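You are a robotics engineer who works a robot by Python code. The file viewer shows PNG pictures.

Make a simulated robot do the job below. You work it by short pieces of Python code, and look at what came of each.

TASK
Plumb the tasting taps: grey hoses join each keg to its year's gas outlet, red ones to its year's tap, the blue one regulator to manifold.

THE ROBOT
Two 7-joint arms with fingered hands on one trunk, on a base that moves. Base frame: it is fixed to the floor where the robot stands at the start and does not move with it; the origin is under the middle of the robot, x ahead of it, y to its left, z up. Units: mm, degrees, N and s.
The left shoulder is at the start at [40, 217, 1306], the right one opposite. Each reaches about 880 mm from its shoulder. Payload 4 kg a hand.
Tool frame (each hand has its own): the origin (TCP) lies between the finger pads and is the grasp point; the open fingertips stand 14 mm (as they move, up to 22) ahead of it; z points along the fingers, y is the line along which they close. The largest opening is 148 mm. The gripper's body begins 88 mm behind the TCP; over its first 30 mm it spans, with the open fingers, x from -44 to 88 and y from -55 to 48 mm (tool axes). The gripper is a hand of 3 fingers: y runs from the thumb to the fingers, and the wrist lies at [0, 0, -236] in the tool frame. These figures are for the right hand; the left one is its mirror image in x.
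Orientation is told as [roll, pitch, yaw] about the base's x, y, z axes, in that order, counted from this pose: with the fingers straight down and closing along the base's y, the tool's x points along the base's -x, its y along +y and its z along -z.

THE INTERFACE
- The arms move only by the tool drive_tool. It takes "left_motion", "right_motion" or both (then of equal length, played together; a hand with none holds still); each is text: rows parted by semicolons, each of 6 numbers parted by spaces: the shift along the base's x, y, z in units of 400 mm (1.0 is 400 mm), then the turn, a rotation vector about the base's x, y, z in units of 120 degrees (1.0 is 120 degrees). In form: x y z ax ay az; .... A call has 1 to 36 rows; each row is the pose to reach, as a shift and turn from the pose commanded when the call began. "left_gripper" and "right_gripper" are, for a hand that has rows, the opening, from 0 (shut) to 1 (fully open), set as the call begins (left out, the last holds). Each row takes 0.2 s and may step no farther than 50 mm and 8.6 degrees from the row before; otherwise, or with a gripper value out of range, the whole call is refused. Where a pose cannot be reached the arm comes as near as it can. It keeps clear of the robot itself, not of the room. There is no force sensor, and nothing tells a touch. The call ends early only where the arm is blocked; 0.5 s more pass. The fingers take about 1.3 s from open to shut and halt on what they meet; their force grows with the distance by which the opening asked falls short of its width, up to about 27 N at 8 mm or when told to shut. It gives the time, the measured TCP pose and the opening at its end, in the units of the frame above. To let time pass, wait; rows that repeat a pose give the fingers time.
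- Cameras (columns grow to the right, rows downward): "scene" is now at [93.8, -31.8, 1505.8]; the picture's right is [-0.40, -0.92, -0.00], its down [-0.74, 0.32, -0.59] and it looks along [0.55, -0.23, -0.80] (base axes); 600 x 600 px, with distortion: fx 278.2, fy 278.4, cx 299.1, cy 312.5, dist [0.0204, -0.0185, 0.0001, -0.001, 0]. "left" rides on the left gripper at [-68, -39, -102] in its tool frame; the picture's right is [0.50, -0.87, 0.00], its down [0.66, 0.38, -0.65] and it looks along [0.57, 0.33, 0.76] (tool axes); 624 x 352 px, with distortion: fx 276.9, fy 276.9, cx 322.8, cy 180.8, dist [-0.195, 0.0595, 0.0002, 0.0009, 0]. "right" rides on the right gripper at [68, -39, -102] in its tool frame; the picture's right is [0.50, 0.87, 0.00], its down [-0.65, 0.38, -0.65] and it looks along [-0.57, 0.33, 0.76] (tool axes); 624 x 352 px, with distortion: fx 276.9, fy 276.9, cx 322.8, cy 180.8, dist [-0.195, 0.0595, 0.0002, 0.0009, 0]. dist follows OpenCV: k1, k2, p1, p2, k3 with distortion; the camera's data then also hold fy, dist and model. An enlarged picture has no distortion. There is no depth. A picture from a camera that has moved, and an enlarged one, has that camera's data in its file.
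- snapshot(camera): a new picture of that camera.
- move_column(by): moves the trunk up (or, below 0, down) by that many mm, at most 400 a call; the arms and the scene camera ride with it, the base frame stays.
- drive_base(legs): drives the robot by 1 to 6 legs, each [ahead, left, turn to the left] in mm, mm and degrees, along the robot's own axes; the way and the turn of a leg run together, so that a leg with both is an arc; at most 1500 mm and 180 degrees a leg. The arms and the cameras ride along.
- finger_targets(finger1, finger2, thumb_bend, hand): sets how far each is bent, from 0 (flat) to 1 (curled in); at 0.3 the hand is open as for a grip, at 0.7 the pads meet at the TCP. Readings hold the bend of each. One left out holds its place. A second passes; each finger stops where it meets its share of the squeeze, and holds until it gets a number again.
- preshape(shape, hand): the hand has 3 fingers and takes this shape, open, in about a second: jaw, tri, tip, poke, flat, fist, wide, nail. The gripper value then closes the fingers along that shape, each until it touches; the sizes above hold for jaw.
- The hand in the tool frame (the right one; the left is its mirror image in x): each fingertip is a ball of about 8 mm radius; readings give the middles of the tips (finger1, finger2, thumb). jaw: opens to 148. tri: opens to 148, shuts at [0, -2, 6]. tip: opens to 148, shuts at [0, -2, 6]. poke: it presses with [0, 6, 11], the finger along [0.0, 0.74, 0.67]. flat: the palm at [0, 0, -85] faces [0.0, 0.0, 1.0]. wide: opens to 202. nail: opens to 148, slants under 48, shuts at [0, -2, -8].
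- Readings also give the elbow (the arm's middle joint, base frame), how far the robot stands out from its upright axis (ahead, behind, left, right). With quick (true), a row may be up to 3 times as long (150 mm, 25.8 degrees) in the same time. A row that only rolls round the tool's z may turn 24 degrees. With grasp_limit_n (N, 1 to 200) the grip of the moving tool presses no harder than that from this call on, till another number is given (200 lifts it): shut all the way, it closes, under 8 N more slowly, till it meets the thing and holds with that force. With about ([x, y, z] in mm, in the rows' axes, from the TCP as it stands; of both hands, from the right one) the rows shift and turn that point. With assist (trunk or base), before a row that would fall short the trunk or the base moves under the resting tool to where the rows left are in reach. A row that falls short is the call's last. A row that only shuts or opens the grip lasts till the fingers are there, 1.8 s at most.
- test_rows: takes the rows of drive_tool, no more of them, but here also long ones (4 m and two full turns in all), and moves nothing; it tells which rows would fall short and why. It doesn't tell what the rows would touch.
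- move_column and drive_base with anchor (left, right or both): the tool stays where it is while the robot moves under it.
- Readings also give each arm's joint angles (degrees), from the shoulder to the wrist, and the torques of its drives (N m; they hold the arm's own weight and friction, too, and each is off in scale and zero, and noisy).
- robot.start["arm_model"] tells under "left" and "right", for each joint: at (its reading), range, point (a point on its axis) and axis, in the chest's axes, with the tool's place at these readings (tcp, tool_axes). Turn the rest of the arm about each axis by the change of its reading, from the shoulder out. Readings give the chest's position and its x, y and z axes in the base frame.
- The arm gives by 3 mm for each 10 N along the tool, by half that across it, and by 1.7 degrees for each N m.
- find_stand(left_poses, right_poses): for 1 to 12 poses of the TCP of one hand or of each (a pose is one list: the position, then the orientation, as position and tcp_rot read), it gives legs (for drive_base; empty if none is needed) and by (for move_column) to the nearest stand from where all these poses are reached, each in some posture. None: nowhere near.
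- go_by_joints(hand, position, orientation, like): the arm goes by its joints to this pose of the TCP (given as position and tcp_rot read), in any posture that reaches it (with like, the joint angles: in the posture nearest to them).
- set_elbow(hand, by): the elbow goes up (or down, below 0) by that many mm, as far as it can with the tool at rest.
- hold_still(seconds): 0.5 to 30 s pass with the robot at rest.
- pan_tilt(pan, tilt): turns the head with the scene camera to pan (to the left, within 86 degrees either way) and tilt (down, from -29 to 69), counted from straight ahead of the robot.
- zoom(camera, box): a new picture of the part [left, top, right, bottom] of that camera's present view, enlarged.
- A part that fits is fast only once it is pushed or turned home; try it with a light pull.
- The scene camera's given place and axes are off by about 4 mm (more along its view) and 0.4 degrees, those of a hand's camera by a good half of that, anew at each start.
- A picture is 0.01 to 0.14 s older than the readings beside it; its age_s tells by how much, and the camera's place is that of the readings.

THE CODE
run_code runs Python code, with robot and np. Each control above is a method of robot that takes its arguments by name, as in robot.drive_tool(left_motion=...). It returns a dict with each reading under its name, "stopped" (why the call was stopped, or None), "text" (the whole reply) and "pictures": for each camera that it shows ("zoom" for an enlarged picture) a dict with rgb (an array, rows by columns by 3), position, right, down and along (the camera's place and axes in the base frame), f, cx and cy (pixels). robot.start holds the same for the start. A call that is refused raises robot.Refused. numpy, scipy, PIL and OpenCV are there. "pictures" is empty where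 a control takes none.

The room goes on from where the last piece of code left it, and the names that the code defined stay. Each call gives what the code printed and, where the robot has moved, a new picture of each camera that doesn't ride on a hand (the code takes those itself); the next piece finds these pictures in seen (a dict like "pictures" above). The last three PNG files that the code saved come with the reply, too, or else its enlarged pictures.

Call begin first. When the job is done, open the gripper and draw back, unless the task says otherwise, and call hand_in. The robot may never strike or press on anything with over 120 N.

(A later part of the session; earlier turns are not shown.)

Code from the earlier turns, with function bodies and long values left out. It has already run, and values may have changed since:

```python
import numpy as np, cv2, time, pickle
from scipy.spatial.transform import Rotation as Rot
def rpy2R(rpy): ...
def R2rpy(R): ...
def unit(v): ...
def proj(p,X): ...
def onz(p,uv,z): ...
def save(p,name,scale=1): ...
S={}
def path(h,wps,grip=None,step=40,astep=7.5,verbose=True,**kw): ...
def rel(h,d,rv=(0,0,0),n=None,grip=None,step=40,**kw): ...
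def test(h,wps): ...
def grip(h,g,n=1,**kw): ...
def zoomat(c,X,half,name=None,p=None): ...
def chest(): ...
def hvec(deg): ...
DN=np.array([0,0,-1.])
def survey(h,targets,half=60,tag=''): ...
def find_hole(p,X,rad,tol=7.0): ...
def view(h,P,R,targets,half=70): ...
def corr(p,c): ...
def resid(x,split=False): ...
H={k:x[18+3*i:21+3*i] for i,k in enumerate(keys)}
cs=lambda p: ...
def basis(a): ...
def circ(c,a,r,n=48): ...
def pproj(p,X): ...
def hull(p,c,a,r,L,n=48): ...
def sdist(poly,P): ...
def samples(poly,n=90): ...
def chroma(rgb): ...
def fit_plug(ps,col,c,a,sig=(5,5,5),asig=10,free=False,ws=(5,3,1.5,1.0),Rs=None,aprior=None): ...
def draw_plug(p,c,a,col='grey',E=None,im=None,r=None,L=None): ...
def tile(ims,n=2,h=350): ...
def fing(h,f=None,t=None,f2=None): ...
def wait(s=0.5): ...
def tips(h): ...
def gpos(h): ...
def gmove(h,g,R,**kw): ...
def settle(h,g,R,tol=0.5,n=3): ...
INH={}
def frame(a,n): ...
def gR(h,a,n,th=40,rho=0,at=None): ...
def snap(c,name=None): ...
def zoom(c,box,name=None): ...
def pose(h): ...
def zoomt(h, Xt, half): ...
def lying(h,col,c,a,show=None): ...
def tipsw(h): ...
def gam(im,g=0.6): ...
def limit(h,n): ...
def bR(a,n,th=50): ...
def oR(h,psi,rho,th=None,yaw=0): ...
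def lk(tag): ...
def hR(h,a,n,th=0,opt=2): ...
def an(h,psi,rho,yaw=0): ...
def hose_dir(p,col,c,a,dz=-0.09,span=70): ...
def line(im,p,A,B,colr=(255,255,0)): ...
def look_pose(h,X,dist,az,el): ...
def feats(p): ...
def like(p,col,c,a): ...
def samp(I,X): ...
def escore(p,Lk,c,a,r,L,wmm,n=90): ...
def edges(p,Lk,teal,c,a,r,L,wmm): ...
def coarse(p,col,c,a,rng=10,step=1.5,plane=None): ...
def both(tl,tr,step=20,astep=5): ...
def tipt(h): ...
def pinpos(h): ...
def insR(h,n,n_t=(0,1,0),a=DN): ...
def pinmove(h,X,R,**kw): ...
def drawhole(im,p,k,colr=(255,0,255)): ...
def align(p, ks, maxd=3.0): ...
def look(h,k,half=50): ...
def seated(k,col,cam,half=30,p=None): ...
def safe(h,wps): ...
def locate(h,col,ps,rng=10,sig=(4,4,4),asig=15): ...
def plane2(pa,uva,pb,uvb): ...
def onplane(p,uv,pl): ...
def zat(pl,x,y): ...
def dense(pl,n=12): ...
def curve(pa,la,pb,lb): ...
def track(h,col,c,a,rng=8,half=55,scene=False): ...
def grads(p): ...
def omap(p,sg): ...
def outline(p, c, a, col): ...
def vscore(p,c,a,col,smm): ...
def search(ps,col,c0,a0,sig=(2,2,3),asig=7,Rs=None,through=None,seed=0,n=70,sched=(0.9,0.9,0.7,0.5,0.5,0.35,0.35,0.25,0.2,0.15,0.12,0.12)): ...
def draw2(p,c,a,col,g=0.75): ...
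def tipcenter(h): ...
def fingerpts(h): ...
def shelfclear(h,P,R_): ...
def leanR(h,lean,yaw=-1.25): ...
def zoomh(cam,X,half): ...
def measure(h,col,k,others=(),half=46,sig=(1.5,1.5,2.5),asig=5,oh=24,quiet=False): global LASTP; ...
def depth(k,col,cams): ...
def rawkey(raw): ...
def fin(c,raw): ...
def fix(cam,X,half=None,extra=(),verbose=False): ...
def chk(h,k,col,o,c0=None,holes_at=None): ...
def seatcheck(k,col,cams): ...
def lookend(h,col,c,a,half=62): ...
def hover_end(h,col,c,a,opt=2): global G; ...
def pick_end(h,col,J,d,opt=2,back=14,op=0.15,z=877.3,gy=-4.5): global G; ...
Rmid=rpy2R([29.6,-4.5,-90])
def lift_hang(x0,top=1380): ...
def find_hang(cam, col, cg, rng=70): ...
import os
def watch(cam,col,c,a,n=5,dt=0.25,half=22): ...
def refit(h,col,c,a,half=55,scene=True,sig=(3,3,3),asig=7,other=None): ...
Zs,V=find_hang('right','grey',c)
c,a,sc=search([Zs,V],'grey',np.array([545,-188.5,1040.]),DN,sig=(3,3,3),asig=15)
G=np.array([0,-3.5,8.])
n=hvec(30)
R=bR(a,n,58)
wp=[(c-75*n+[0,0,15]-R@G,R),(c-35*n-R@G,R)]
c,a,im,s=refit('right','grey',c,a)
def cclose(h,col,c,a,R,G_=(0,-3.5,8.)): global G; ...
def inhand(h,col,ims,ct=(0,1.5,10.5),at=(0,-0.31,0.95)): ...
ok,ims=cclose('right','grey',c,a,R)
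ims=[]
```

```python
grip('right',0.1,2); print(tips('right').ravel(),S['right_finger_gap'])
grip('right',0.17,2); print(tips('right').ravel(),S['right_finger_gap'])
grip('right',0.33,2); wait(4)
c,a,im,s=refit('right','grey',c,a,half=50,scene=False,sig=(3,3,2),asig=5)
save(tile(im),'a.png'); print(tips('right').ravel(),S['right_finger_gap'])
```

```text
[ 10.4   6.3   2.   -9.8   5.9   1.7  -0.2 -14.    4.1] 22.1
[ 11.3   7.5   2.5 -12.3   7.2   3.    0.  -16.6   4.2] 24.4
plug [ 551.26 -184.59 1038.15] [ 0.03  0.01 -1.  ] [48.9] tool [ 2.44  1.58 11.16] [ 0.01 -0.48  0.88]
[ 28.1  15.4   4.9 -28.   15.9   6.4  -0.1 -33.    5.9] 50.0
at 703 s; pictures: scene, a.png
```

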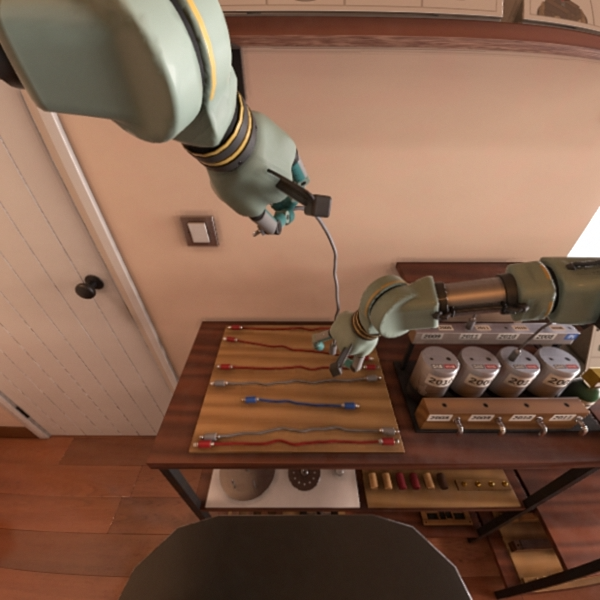

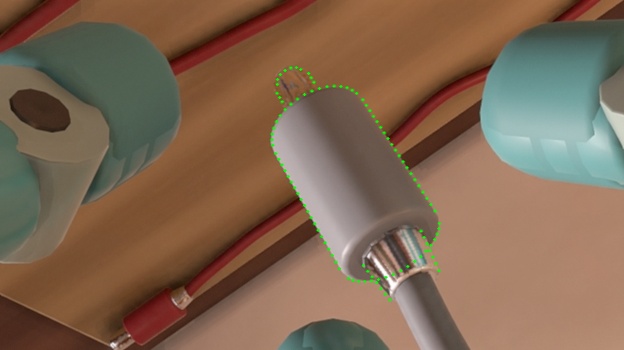

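```python
fs=sorted(os.listdir('pics'),key=lambda s:int(s.split('_')[0]) if s.split('_')[0].isdigit() else -1); print(len(fs),fs[:3],fs[-3:])
from PIL import Image
sel=[f for f in fs if f.endswith('zoom.png')]
print(len(sel))
sel2=[]
for f in sel:
    im=Image.open('pics/'+f)
    if im.size[0]>im.size[1]: sel2.append(f)
print(len(sel2))
import cv2
th=[]
for f in sel2[len(sel2)//3:-25][::4][:64]:
    a_=cv2.resize(np.array(Image.open('pics/'+f).convert('RGB')),(208,117)); cv2.putText(a_,f.split('_')[0],(2,14),0,0.5,(255,255,0),1); th.append(a_)
save(tile(th,8,117),'a.png')
```

```text
1286 ['000_scene.png', '000_left.json', '000_left.png'] ['1191_zoom.json', '1192_scene.png', '1192_scene.json']
368
254
at 703 s; pictures: a.png
```

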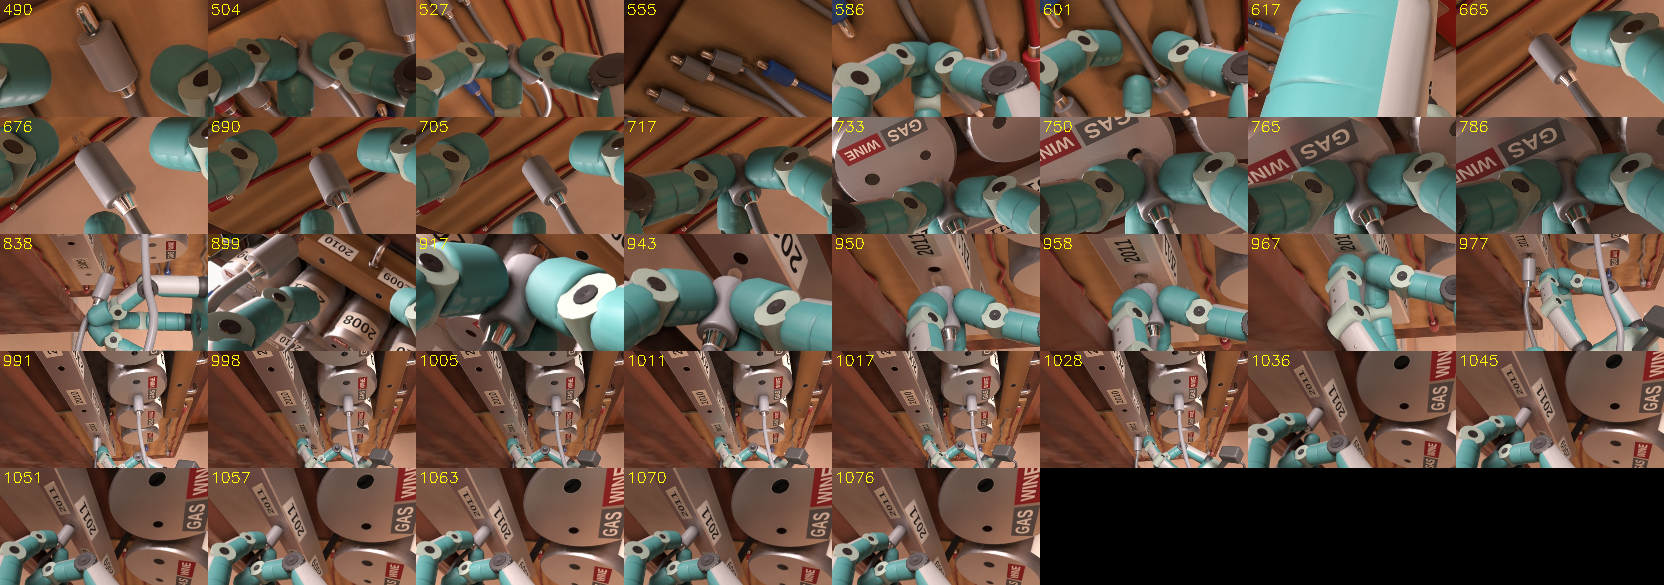

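```python
L=[f for f in sel2 if 700<=int(f.split('_')[0])<=730]; print(L)
ims=[gam(np.array(Image.open('pics/'+f).convert('RGB'))) for f in L[:6]]
save(tile(ims,2,350),'a.png'); print(open('pics/'+L[-1].replace('png','json')).read()[:600])
```

```text
['700_zoom.png', '705_zoom.png', '708_zoom.png', '711_zoom.png', '714_zoom.png', '717_zoom.png', '721_zoom.png', '724_zoom.png']
{"position": [443.3, -142.1, 1090.4], "right": [0.3946, 0.8061, 0.4411], "down": [0.3209, -0.5708, 0.7558], "along": [0.8611, -0.1567, -0.4839], "f": 1318.0, "cx": 307.2, "cy": 321.1, "age_s": 0.024}
at 703 s; pictures: a.png
```

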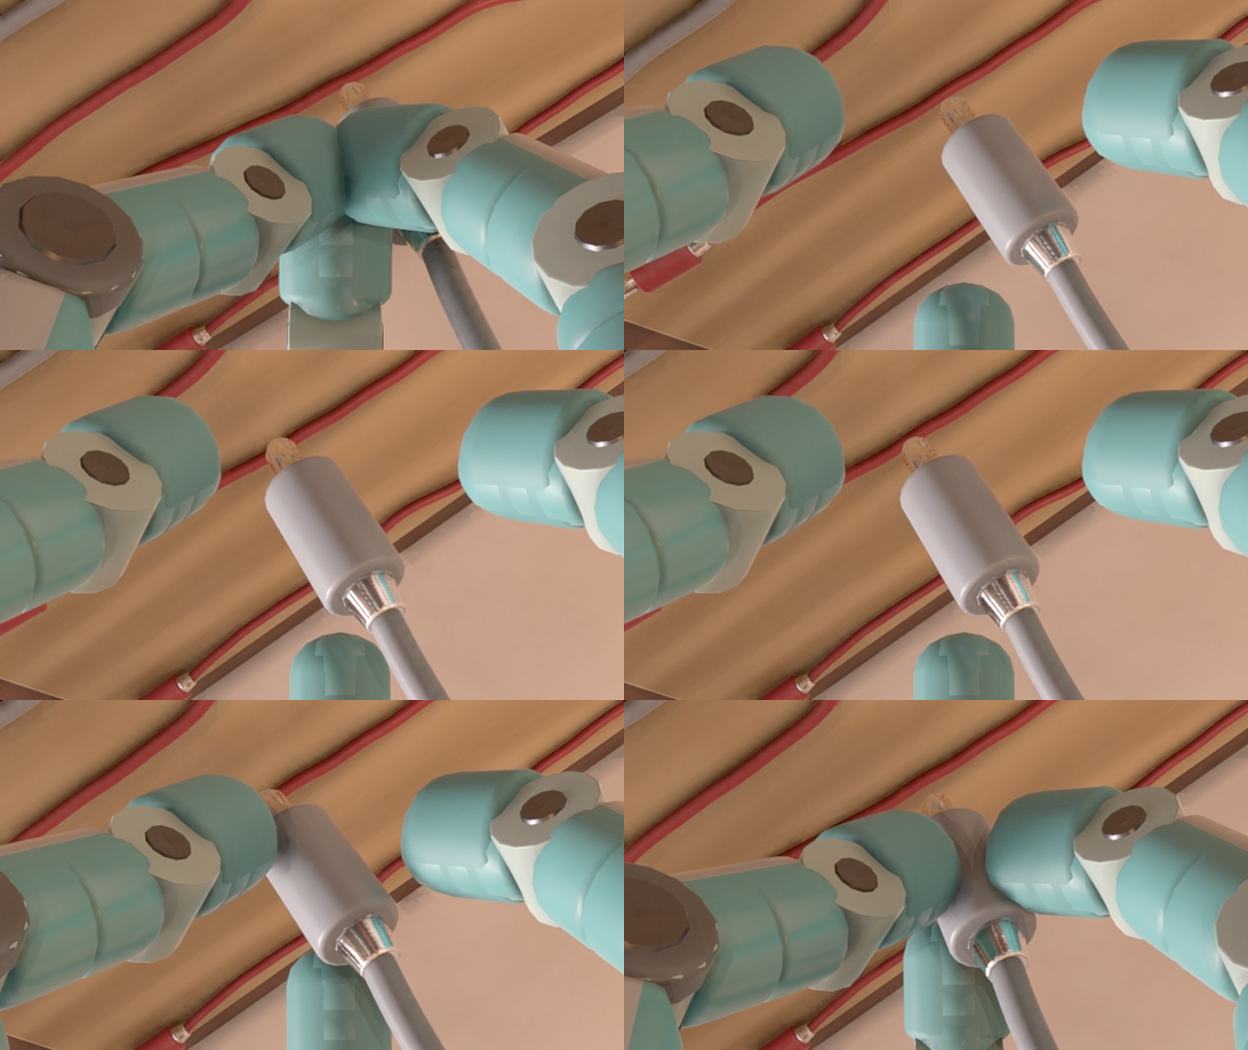

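```python
G=np.array([0,-2.5,9.3]); h='right'
R=bR(DN,hvec(30),57)
gmove(h,c,R,step=6,verbose=False); wait(3)
for it in range(3):
    c,a,im,s=refit(h,'grey',c,a,half=50,scene=False,sig=(2,2,2),asig=5)
    e=c-gpos(h)
    if np.linalg.norm(e)<1.3: break
    rel(h,e,n=2); wait(2)
ims=list(im)
for g in (0.17,0.12,0.0):
    grip(h,g,2); wait(0.5); print(g,S[h+'_finger_gap'],tips(h).ravel(),S[h+'_bend'])
    inhand(h,'grey',ims,(0,0,10),(0,-0.4,0.92))
save(tile(ims),'a.png')
```

```text
plug [ 549.77 -185.32 1036.44] [-0.03  0.02 -1.  ] [46.2] tool [ 0.24 -4.77 10.09] [ 0.03 -0.56  0.83]
plug [ 547.31 -187.46 1035.51] [-0.02  0.01 -1.  ] [47.8] tool [ 0.13 -6.56  6.  ] [ 0.02 -0.56  0.83]
plug [ 547.12 -187.3  1035.81] [ 0.01 -0.01 -1.  ] [48.6] tool [ 0.02 -0.43  9.48] [-0.01 -0.54  0.84]
0.17 24.3 [ 17.8  10.9   5.6 -18.4  11.1   5.9  -0.4 -20.    6.7] [0.63, 0.63, 0.64]
in hand right (array([-0.23, -2.18,  9.97]), array([-0.03, -0.51,  0.86])) [32.0]
0.12 17.6 [ 14.2   7.7   5.6 -13.3   7.7   5.5   0.4 -14.4   4.8] [0.65, 0.66, 0.65]
in hand right (array([ 0.29, -0.87, 11.01]), array([ 0.  , -0.4 ,  0.92])) [28.5]
0.0 16.7 [ 12.7   5.9   3.5 -12.3   5.9   4.   -0.5 -12.4   4.1] [0.68, 0.68, 0.66]
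in hand right (array([-0.23,  0.23, 11.3 ]), array([ 0.02, -0.26,  0.97])) [17.5]
at 722 s; pictures: scene, a.png
```

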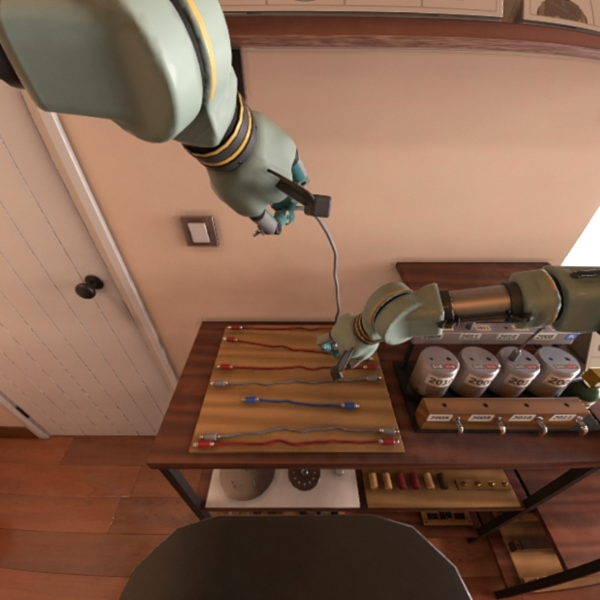

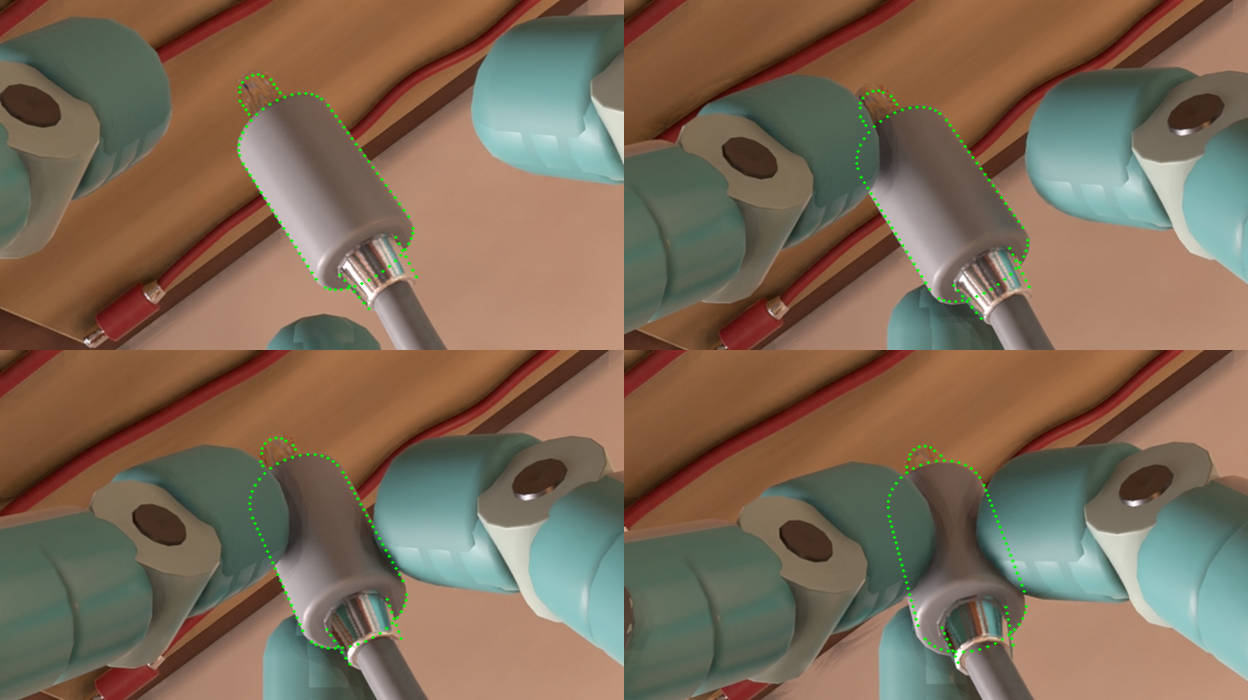

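```python
grip(h,0.3,2); wait(5)
for it in range(3):
    c,a,im,s=refit(h,'grey',c,a,half=50,scene=False,sig=(2,2,2),asig=5)
    e=c-gpos(h)
    if np.linalg.norm(e)<2.5: break
    rel(h,e*0.6,n=2); wait(3)
ims=[]
for g in (0.17,0.12,0.095):
    grip(h,g,2); wait(0.5); print(g,S[h+'_finger_gap'],tips(h).ravel(),S[h+'_bend'])
    if g<0.15: inhand(h,'grey',ims,(0,0,10),(0,-0.4,0.92))
save(tile(ims),'a.png')
for ln in (0,4,7,10):
    R_=leanR(h,ln); P=H['M2010']-R_@tipt(h)+[0,0,-5]; print(ln,shelfclear(h,P,R_))
```

```text
plug [ 548.36 -187.11 1037.01] [-0.04  0.01 -1.  ] [47.8] tool [ 0.84 -1.78  9.67] [ 0.03 -0.57  0.82]
0.17 23.9 [ 18.8   9.5   6.1 -16.9   9.8   6.3  -0.4 -20.1   5.6] [0.63, 0.64, 0.64]
0.12 20.8 [ 11.7   5.4   3.  -11.7   7.1   4.1   0.4 -13.8   4.2] [0.68, 0.68, 0.65]
in hand right (array([-0.21, -1.54, 10.49]), array([-0.02, -0.31,  0.95])) [20.5]
0.095 20.3 [ 11.8   5.7   3.5 -12.4   6.6   3.2   0.2 -12.3   2.7] [0.68, 0.68, 0.65]
in hand right (array([-0.1 , -1.1 , 10.27]), array([-0.03, -0.25,  0.97])) [18.4]
0 -12.435590788975281
4 -7.734341031019247
7 -4.626208954807806
10 -2.0693522823415726
at 735 s; pictures: scene, a.png
```

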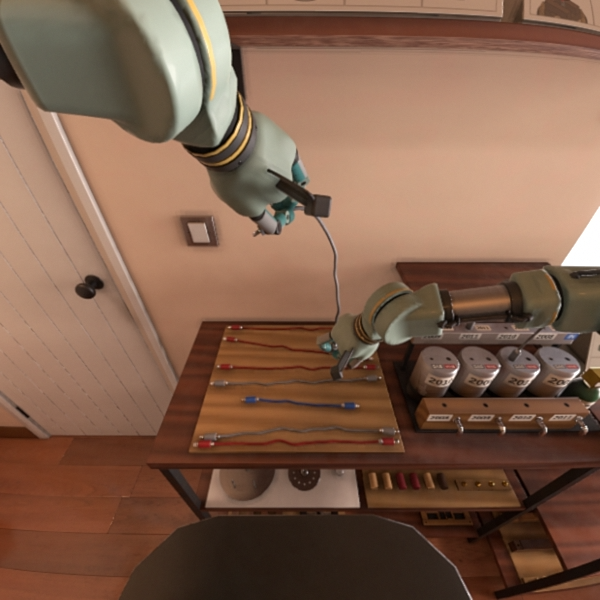

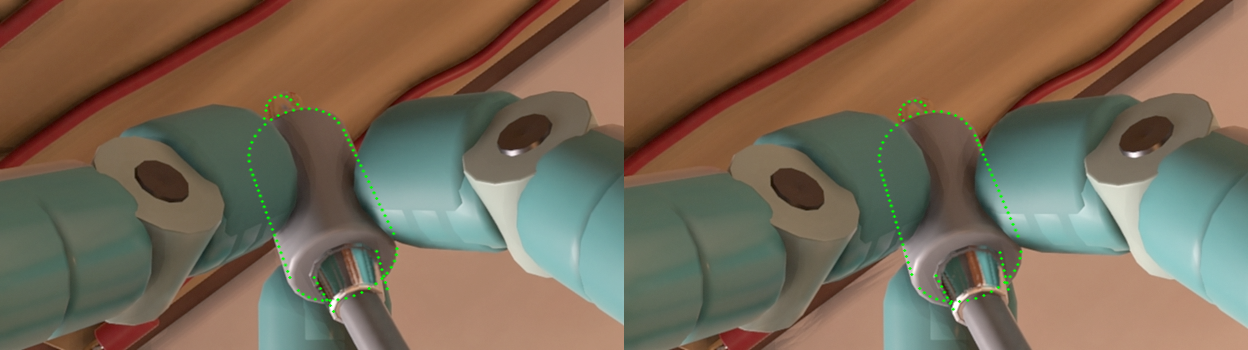

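```python
grip(h,0.3,2); wait(5)
G=np.array([0,-1.5,9.5])
for it in range(3):
    c,a,im,s=refit(h,'grey',c,a,half=50,scene=False,sig=(2,2,2),asig=5)
    e=c-gpos(h)
    if np.linalg.norm(e)<2.5: break
    rel(h,e*0.6,n=2); wait(3)
ims=[]
for f_,t_ in ((0.64,0.63),(0.66,None),(None,0.66),(None,0.69),(None,0.73)):
    fing(h,f_,t_); print(f_,t_,S[h+'_finger_gap'],tips(h).ravel(),S[h+'_bend'])
    if t_ and t_>0.65: inhand(h,'grey',ims,(0,0,10),(0,-0.45,0.9))
save(tile(ims),'a.png')
```

```text
plug [ 547.7  -187.54 1036.5 ] [-0.04  0.01 -1.  ] [47.4] tool [ 0.71 -2.82  9.72] [ 0.03 -0.57  0.82]
0.64 0.63 20.4 [ 17.3  10.1   5.6 -16.4   9.5   6.5  -0.3 -22.1   5.8] [0.64, 0.64, 0.63]
0.66 None 16.8 [ 13.6   8.4   6.2 -13.2   8.4   5.7  -0.3 -22.1   5.8] [0.66, 0.66, 0.63]
None 0.66 11.3 [ 12.9   8.    6.2 -14.8   8.2   5.6  -0.6 -15.4   4.8] [0.66, 0.66, 0.65]
in hand right (array([-0.3 , -0.56,  9.87]), array([ 0.05, -0.34,  0.94])) [27.3]
None 0.69 6.7 [ 12.9   8.    6.2 -14.8   8.2   5.6   0.1  -8.8   5.1] [0.66, 0.66, 0.7]
in hand right (array([-2.51, -1.26, 10.28]), array([-0.09, -0.57,  0.82])) [8.5]
None 0.73 2.4 [ 12.9   8.    6.2 -13.4   7.3   6.   -0.9  -2.5   2.3] [0.66, 0.66, 0.73]
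in hand right (array([-1.52,  0.41, 11.68]), array([-0.05, -0.57,  0.82])) [0.7]
at 748 s; pictures: scene, a.png
```

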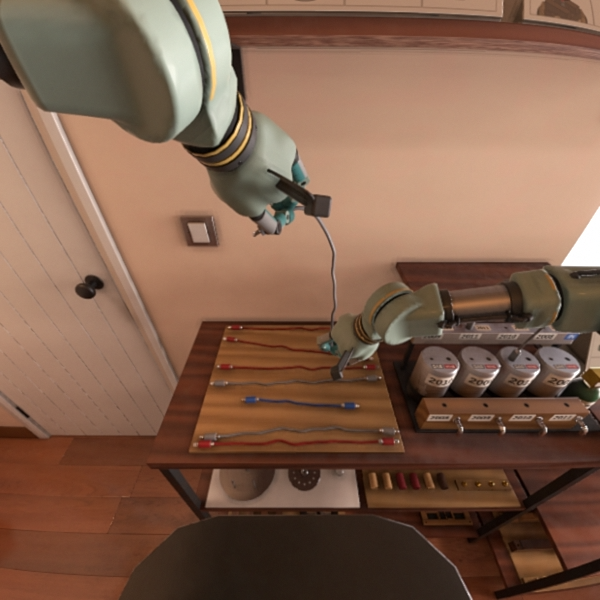

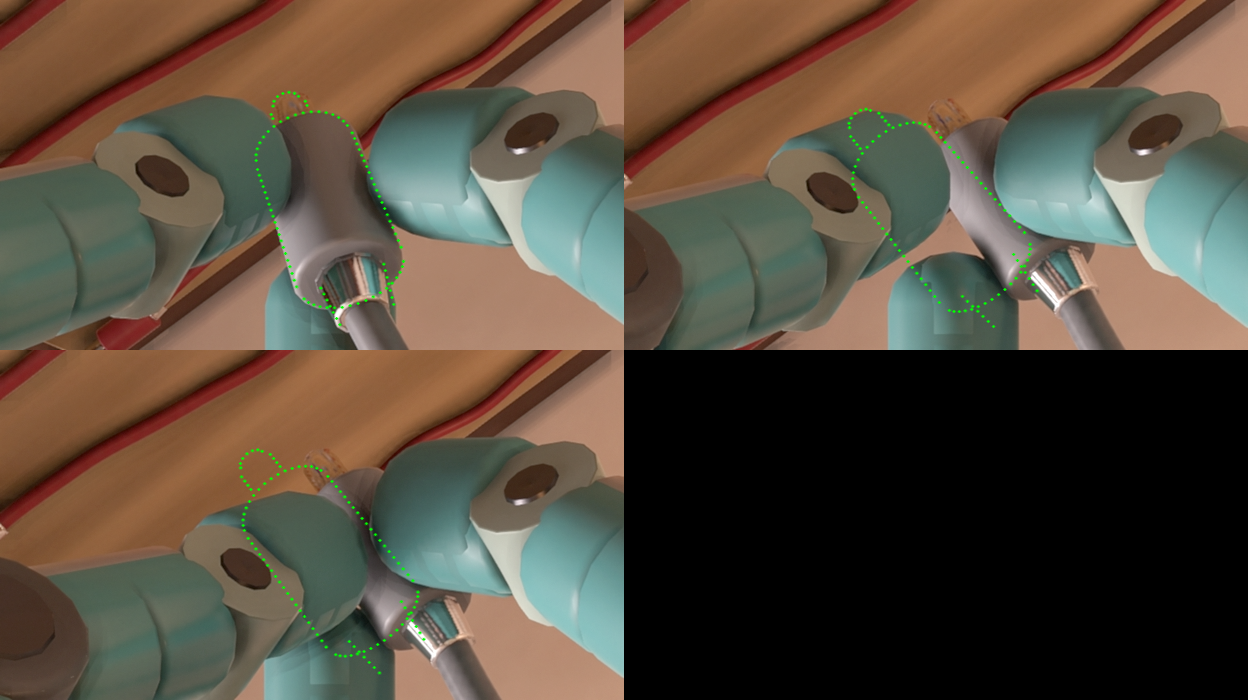

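```python
grip(h,0.3,2); wait(6)
for it in range(3):
    c,a,im,s=refit(h,'grey',c,a,half=50,scene=False,sig=(3,3,2),asig=5)
    e=c-gpos(h)
    if np.linalg.norm(e)<3: break
    rel(h,e*0.6,n=2); wait(3)
ims=[]
for f_,t_ in ((0.64,0.62),(0.68,None),(None,0.645),(None,0.665),(None,0.69)):
    fing(h,f_,t_); print(f_,t_,S[h+'_finger_gap'],tips(h).ravel(),S[h+'_bend'])
    if t_ is None or t_>0.63: inhand(h,'grey',ims,(0,-3,10),(0,-0.35,0.9))
save(tile(ims),'a.png')
```

```text
plug [ 551.41 -185.43 1037.15] [-0.04  0.02 -1.  ] [47.5] tool [ 0.76  1.2  11.46] [ 0.03 -0.57  0.82]
plug [ 544.81 -188.69 1035.06] [-0.04  0.01 -1.  ] [48.3] tool [ 0.11 -6.42  7.01] [ 0.04 -0.57  0.82]
plug [ 547.81 -187.61 1036.61] [-0.06  0.01 -1.  ] [48.7] tool [ 0.4  -1.73 10.43] [ 0.04 -0.59  0.81]
0.64 0.62 21.6 [ 16.5   8.4   6.4 -17.2  10.3   6.2   0.4 -22.6   6.3] [0.64, 0.64, 0.62]
0.68 None 15.9 [  8.9   6.2   6.4  -9.7   6.4   6.3   0.4 -22.6   6.3] [0.68, 0.68, 0.62]
in hand right (array([-1.18, -6.52,  8.76]), array([ 0.03, -0.4 ,  0.91])) [30.7]
None 0.645 11.5 [  8.9   6.2   6.4 -11.1   6.3   6.1   0.4 -18.6   4. ] [0.68, 0.68, 0.63]
in hand right (array([-1.3 , -4.52,  7.99]), array([ 0.01, -0.3 ,  0.95])) [24.7]
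None 0.665 10.0 [ 11.7   6.2   5.6  -9.3   5.9   5.7  -0.9 -16.1   5.8] [0.67, 0.68, 0.66]
in hand right (array([-0.2 , -2.64,  8.63]), array([-0.03, -0.11,  0.99])) [21.4]
None 0.69 9.1 [ 17.2   0.9   6.5  -8.7   3.4   4.8   0.6 -15.7   4.6] [0.66, 0.7, 0.64]
in hand right (array([ 1.52, -2.21,  9.49]), array([-0.09, -0.16,  0.98])) [21.8]
at 771 s; pictures: scene, a.png
```

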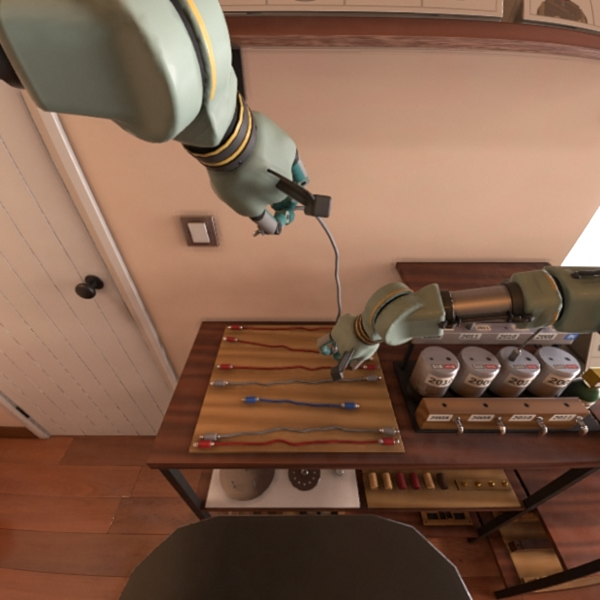

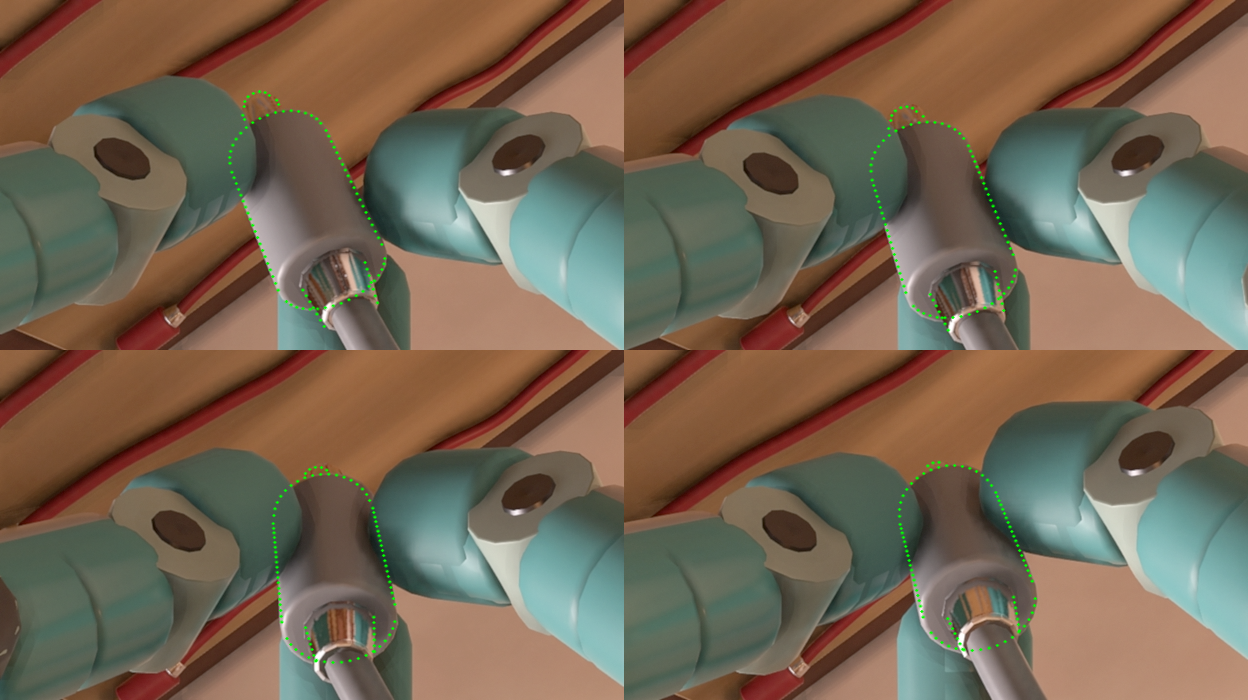

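```python
grip(h,0.3,2); wait(10)
G=np.array([0,-0.8,9.8])
c,a,im,s=refit(h,'grey',c,a,half=50,scene=False,sig=(3,3,2),asig=5)
e=c-gpos(h)
if np.linalg.norm(e)>1.5:
    rel(h,e*0.8,n=4); wait(6); c,a,im,s=refit(h,'grey',c,a,half=50,scene=False,sig=(3,3,2),asig=5)
ims=[]
for g in (0.17,0.0):
    grip(h,g,2); wait(0.5); print(g,S[h+'_finger_gap'],tips(h).ravel(),S[h+'_bend'])
    inhand(h,'grey',ims,(0,0,10),(0,-0.35,0.92))
save(tile(ims),'a.png')
for ln in (7,10,13):
    R_=leanR(h,ln); P=H['M2010']-R_@tipt(h)+[0,0,-5]; print(ln,shelfclear(h,P,R_))
```

```text
plug [ 545.67 -188.72 1036.86] [-0.02  0.01 -1.  ] [47.5] tool [ 0.52 -3.61  8.9 ] [ 0.02 -0.56  0.83]
plug [ 547.24 -188.04 1037.29] [-0.  0. -1.] [48.1] tool [ 0.66  0.3  10.13] [ 0.   -0.55  0.84]
0.17 24.4 [ 17.8  11.2   5.7 -18.2  10.7   5.7  -0.7 -20.7   5.7] [0.63, 0.63, 0.63]
in hand right (array([ 0.82, -0.47,  9.67]), array([-0.09, -0.51,  0.86])) [37.2]
0.0 11.5 [ 10.7   6.1   4.3 -11.3   6.2   5.8   0.8  -9.6   3.5] [0.68, 0.68, 0.67]
in hand right (array([0.29, 1.37, 8.98]), array([ 0.01, -0.34,  0.94])) [15.7]
7 0.4181916035189879
10 2.93003491143277
13 5.432518998706568
at 794 s; pictures: scene, a.png
```

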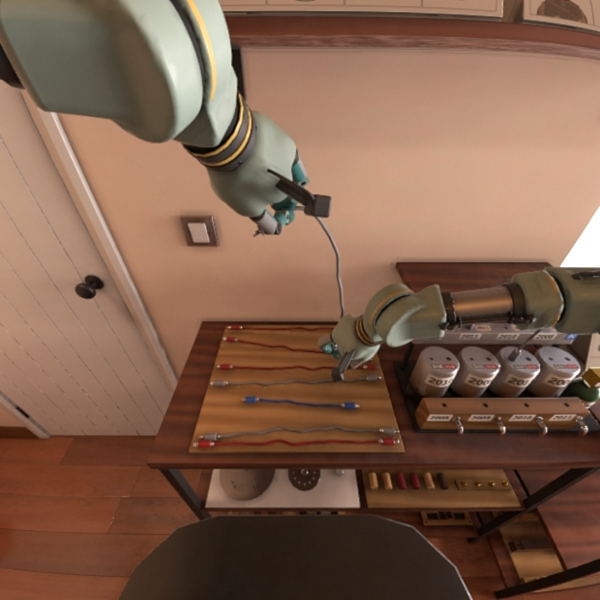

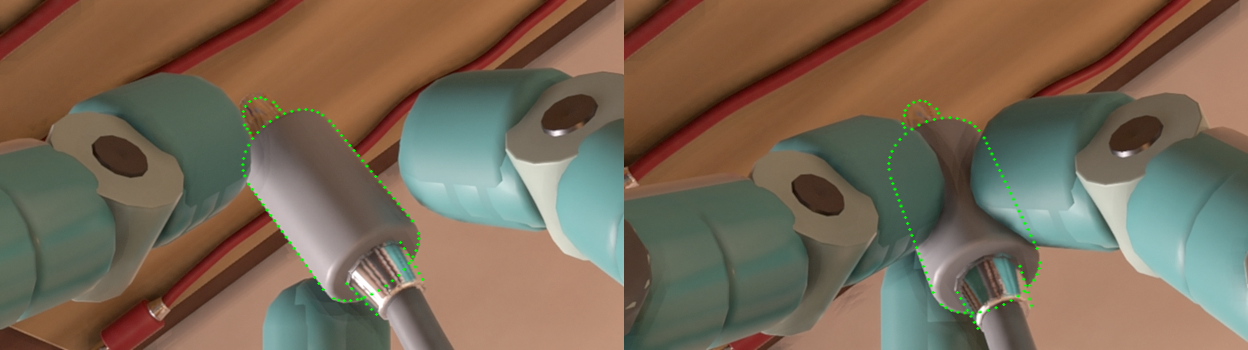

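```python
Rr=insR('right',hvec(70)); Pr=np.array([500,-270,1210.])
safe('right',[(Pr,Rr)]); safe('left',[(np.array([490,-70,1265.]),Rmid),(np.array([500,-50,1110.]),rpy2R([0,0,-90]))])
p0,R0r=pose('right'); Rh=Rot.from_rotvec(0.45*Rot.from_matrix(Rr@R0r.T).as_rotvec()).as_matrix()@R0r
both((np.array([495,-70,1280.]),Rmid),(p0+(Pr-p0)*0.45,Rh),step=14,astep=4)
both((np.array([500,-50,1110.]),rpy2R([0,0,-90])),(Pr,Rr),step=14,astep=4); wait(1)
ims=[]; inhand('right','grey',ims,*INH['right']); ims.append(zoomat('scene',[500,-150,1200],130)['rgb']); save(tile(ims,2,500),'a.png')
```

```text
left at [ 493.6  -68.4 1283.8] err [-1.4  1.6  3.8] 0.3 q [ 139.   19. -114.  111.  123.  -76.  111.] elbow [ 286.  205. 1552.]
right at [ 522.3 -224.  1117.4] err [-1.09  2.84 -2.23] 0.4 q [ 109.   42. -109.  114.  105.  -64.   42.] elbow [ 308. -542. 1378.]
left at [ 498.6  -48.  1108.4] err [-1.4  2.  -1.6] 0.2 q [ 115.   16. -119.   95.  137.  -81.   93.] elbow [ 377.  190. 1436.]
right at [ 498.  -272.2 1211.5] err [-2.  -2.2  1.5] 0.3 q [ 118.   46. -104.  104.  139.  -85.    9.] elbow [ 282. -558. 1419.]
in hand right (array([0.2 , 1.96, 9.98]), array([ 0.01, -0.35,  0.94])) [18.1]
at 801 s; pictures: scene, a.png
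```

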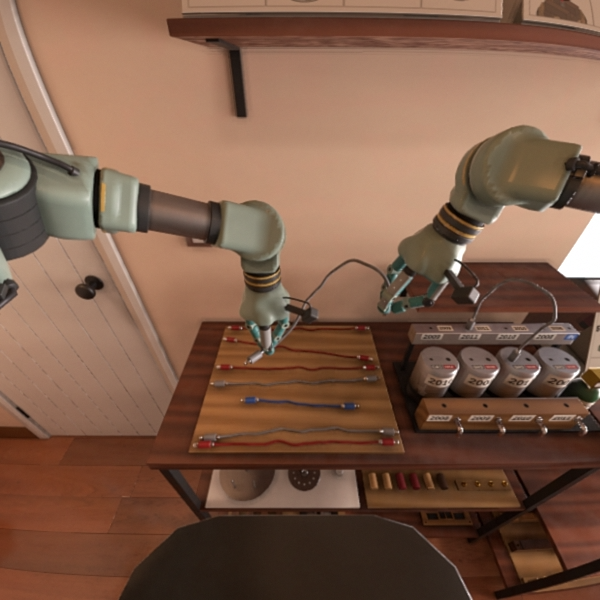

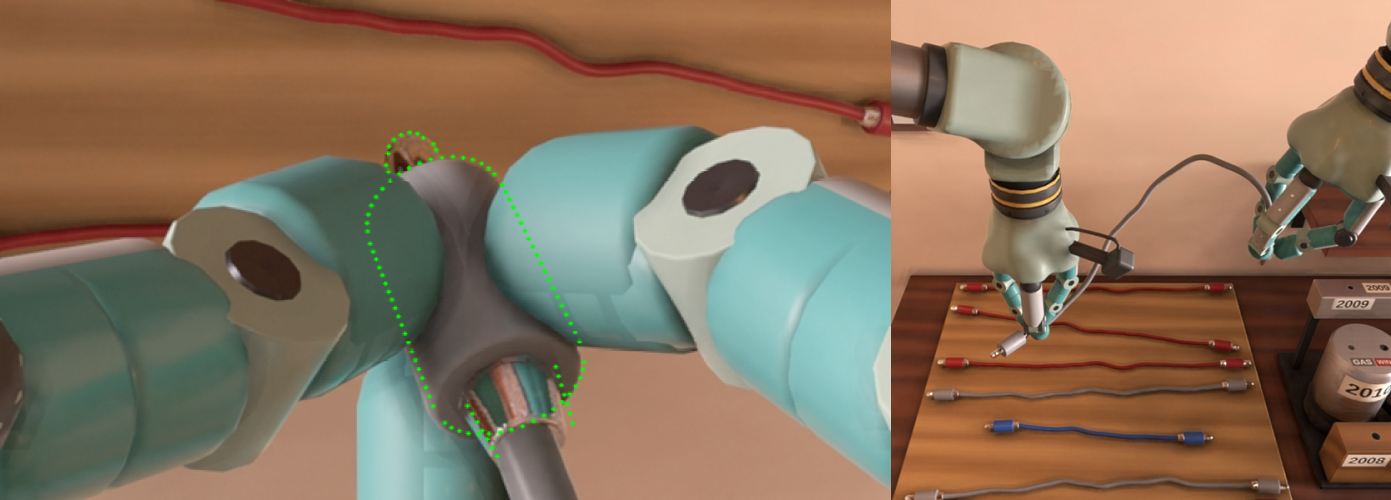

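```python
wp=[(np.array([520,-95,1075.]),rpy2R([0,0,-90]))]; safe('left',wp); path('left',wp,step=12); wait(0.5)
grip('left',0.3,3); wait(0.5)
rel('left',[0,30,25],n=5); 
RL=bR(DN,hvec(-35),60); wp=[(np.array([440,-10,1110.]),RL)]
print(test('left',wp)); print(R2rpy(RL))
wait(4)
save(tile([zoomat('scene',[520,-130,1100],110)['rgb'],gam(snap('left')['rgb'])],2,500),'a.png')
```

```text
left at [ 520.1  -99.  1073.5] rpy [  0.    0.2 -89.8] err [ 0.1 -4.  -1.5] 0.3 gap 0.0
every row is in reach
left fingertips at the last pose, as now bent (base frame): [[438.0, -39.0, 1112.0], [469.0, 5.0, 1112.0], [422.0, 6.0, 1089.0]]
[  30.    0. -125.]
at 811 s; pictures: scene, a.png
```

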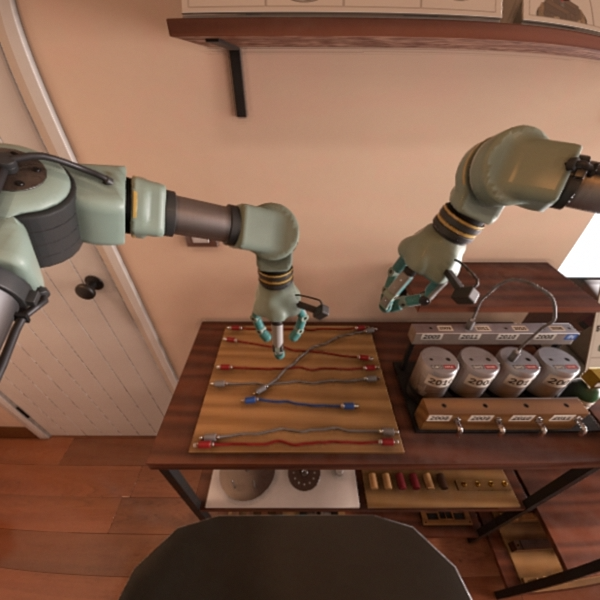

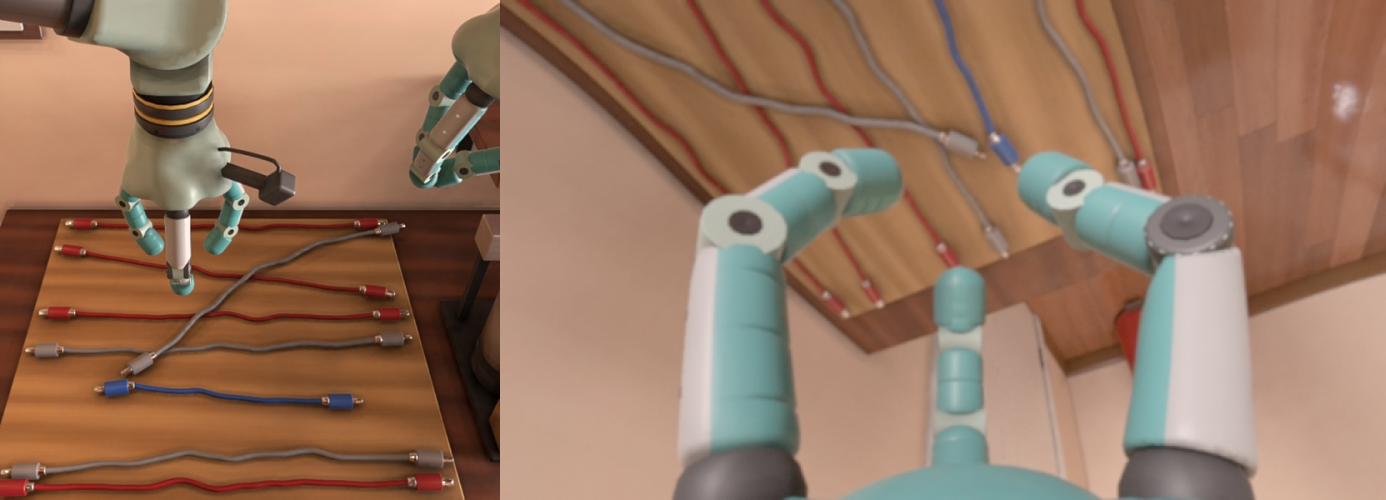

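```python
print(S['right_finger_gap'],tips('right').ravel())
wp=[(np.array([440,120,1150.]),rpy2R([0,0,-90]))]; safe('left',wp); path('left',wp,step=30); wait()
Zb=zoomat('scene',[600,-100,878],105); Z2=zoomat('scene',[580,-40,878],40)
save(tile([Zb['rgb'],Z2['rgb']],2,700),'a.png')
```

```text
0.2 [ 5.5  4.2  5.8 -5.   3.8  7.2 -0.3 -3.8  4.5]
left at [ 441.6  124.1 1147.8] rpy [  0.   -0.1 -90.3] err [ 1.6  4.1 -2.2] 0.3 gap 44.9
at 814 s; pictures: scene, a.png
```

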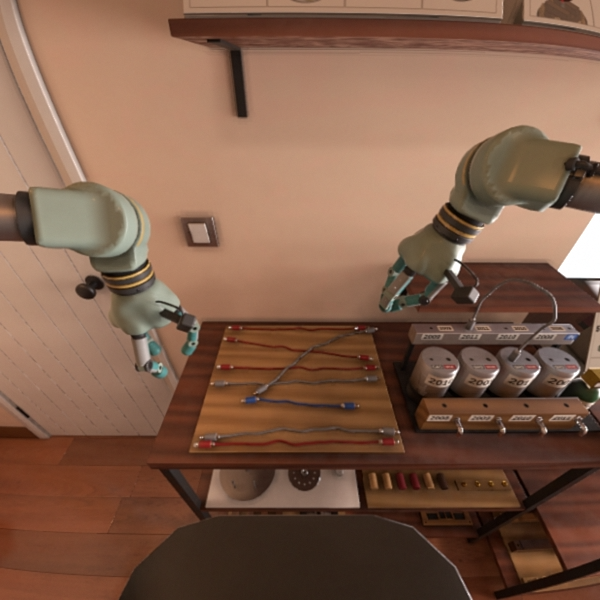

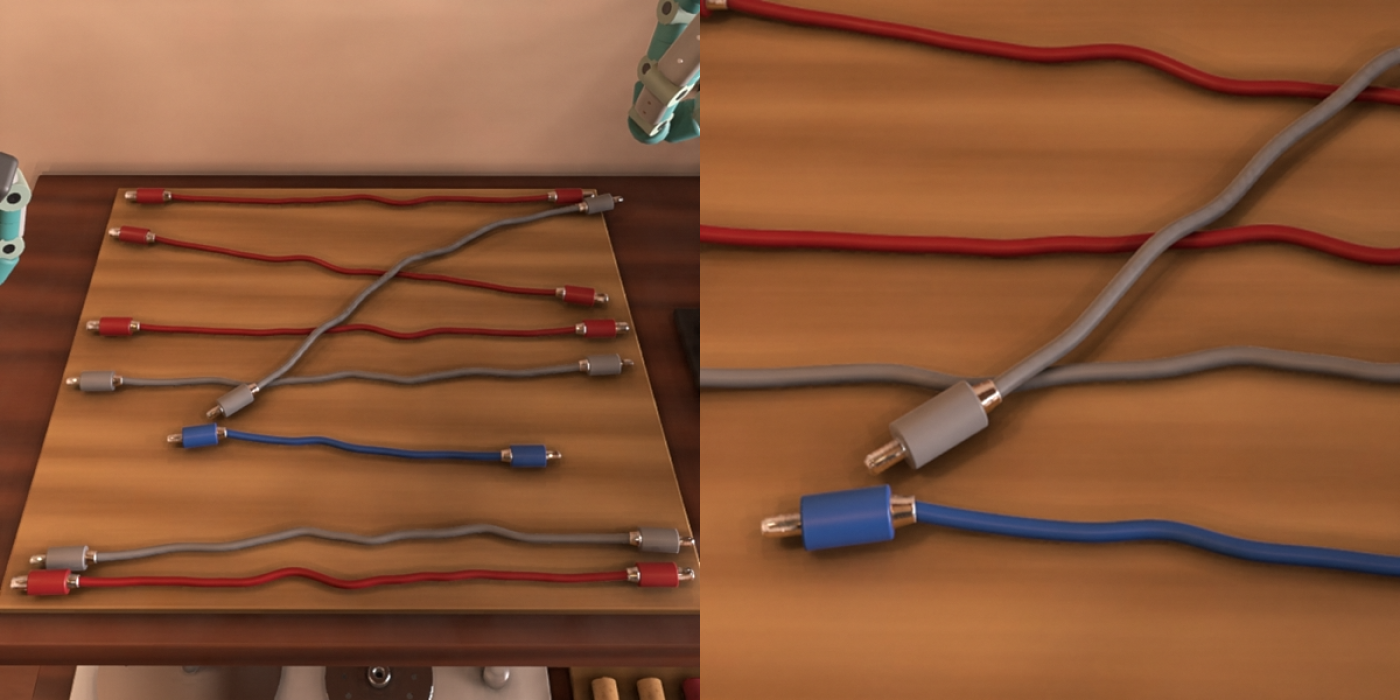

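```python
k=600/700
pts=[onz(Z2,(np.array(u)-[700,0])*k,880) for u in [(938,423),(1000,390),(1065,345),(1100,300),(1135,262),(1170,238)]]
print(np.array(pts))
g=pts[3]; d=unit(pts[4]-pts[2]); print(g,d)
G=np.array([0,-4.5,6.]); R=hR('left',-d,DN,opt=2); print(R2rpy(R))
wp=[(g+[0,0,130],R),(g+[0,0,40]-R@G,R)]; safe('left',wp); path('left',wp,grip=0.3); wait()
V=zoomh('left',g,70); im=gam(V['rgb']).copy()
for p_ in pts: cv2.circle(im,tuple(int(x) for x in proj(V,p_)),3,(0,255,0),-1)
save(tile([im],1,600),'a.png')
```

```text
[[552.46  -7.27 880.  ]
 [564.05 -25.48 880.  ]
 [580.45 -44.88 880.  ]
 [597.61 -55.34 880.  ]
 [612.53 -66.22 880.  ]
 [622.1  -77.5  880.  ]]
[597.61 -55.34 880.  ] [ 0.83 -0.55  0.  ]
[  0.     0.   -33.63]
left at [600.  -53.4 925.2] rpy [  0.2   0.  -33.7] err [-0.1  -1.81 -0.8 ] 0.2 gap 44.9
at 817 s; pictures: scene, a.png
```

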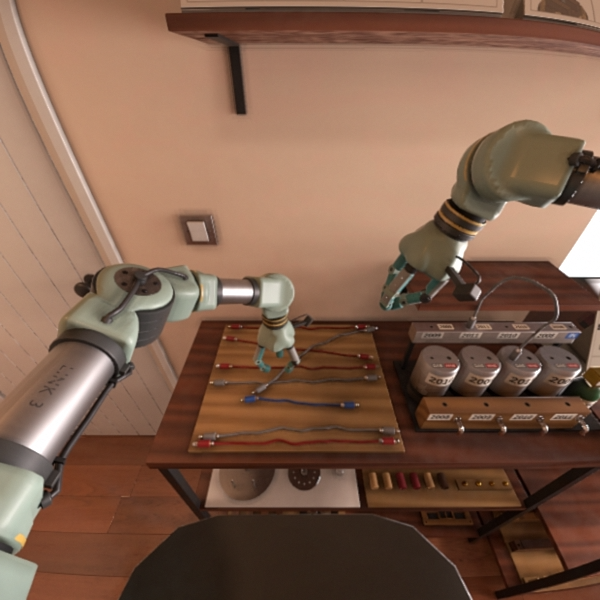

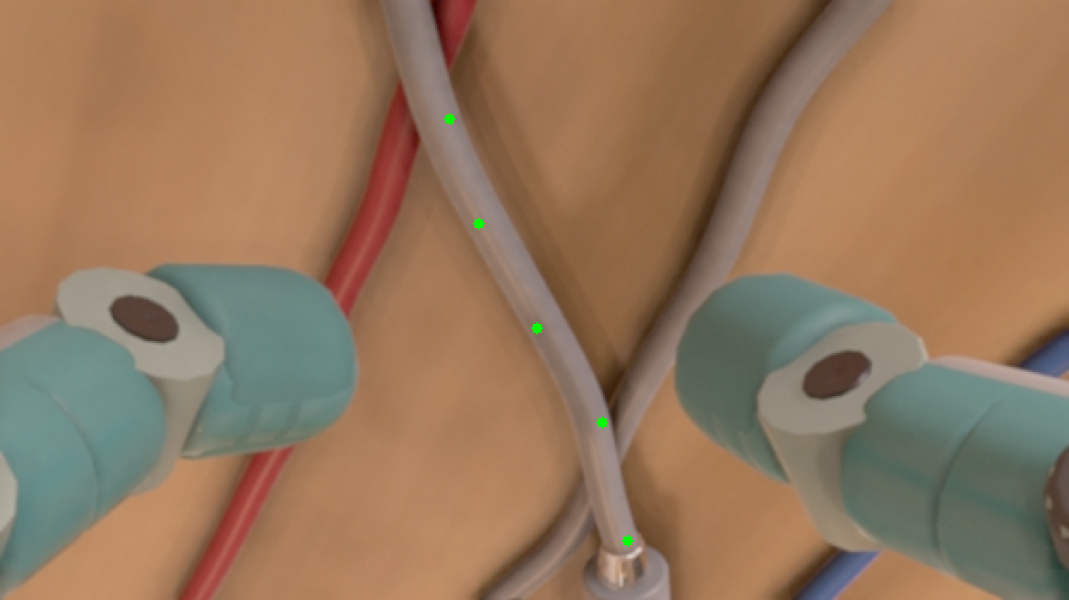

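```python
ims=pick_end('left','grey',g+np.array([0.3,0.5,0]),d,back=0,op=0.15,z=879.0)
save(tile(ims,2,400),'a.png')
```

```text
[-0.36 -1.98 12.39]
[-2.    0.18  0.81] [879.31 879.62 880.06]
[-1.35 -1.28  0.28] [878.78 879.11 879.52]
[  1.8   5.9   4.5   8.1   5.7   6.2  -0.2 -10.    7.1] 0.1
[  1.8   5.9   4.5   8.1   5.7   6.2  -0.2 -10.    7.1] 0.1
at 829 s; pictures: scene, a.png
```

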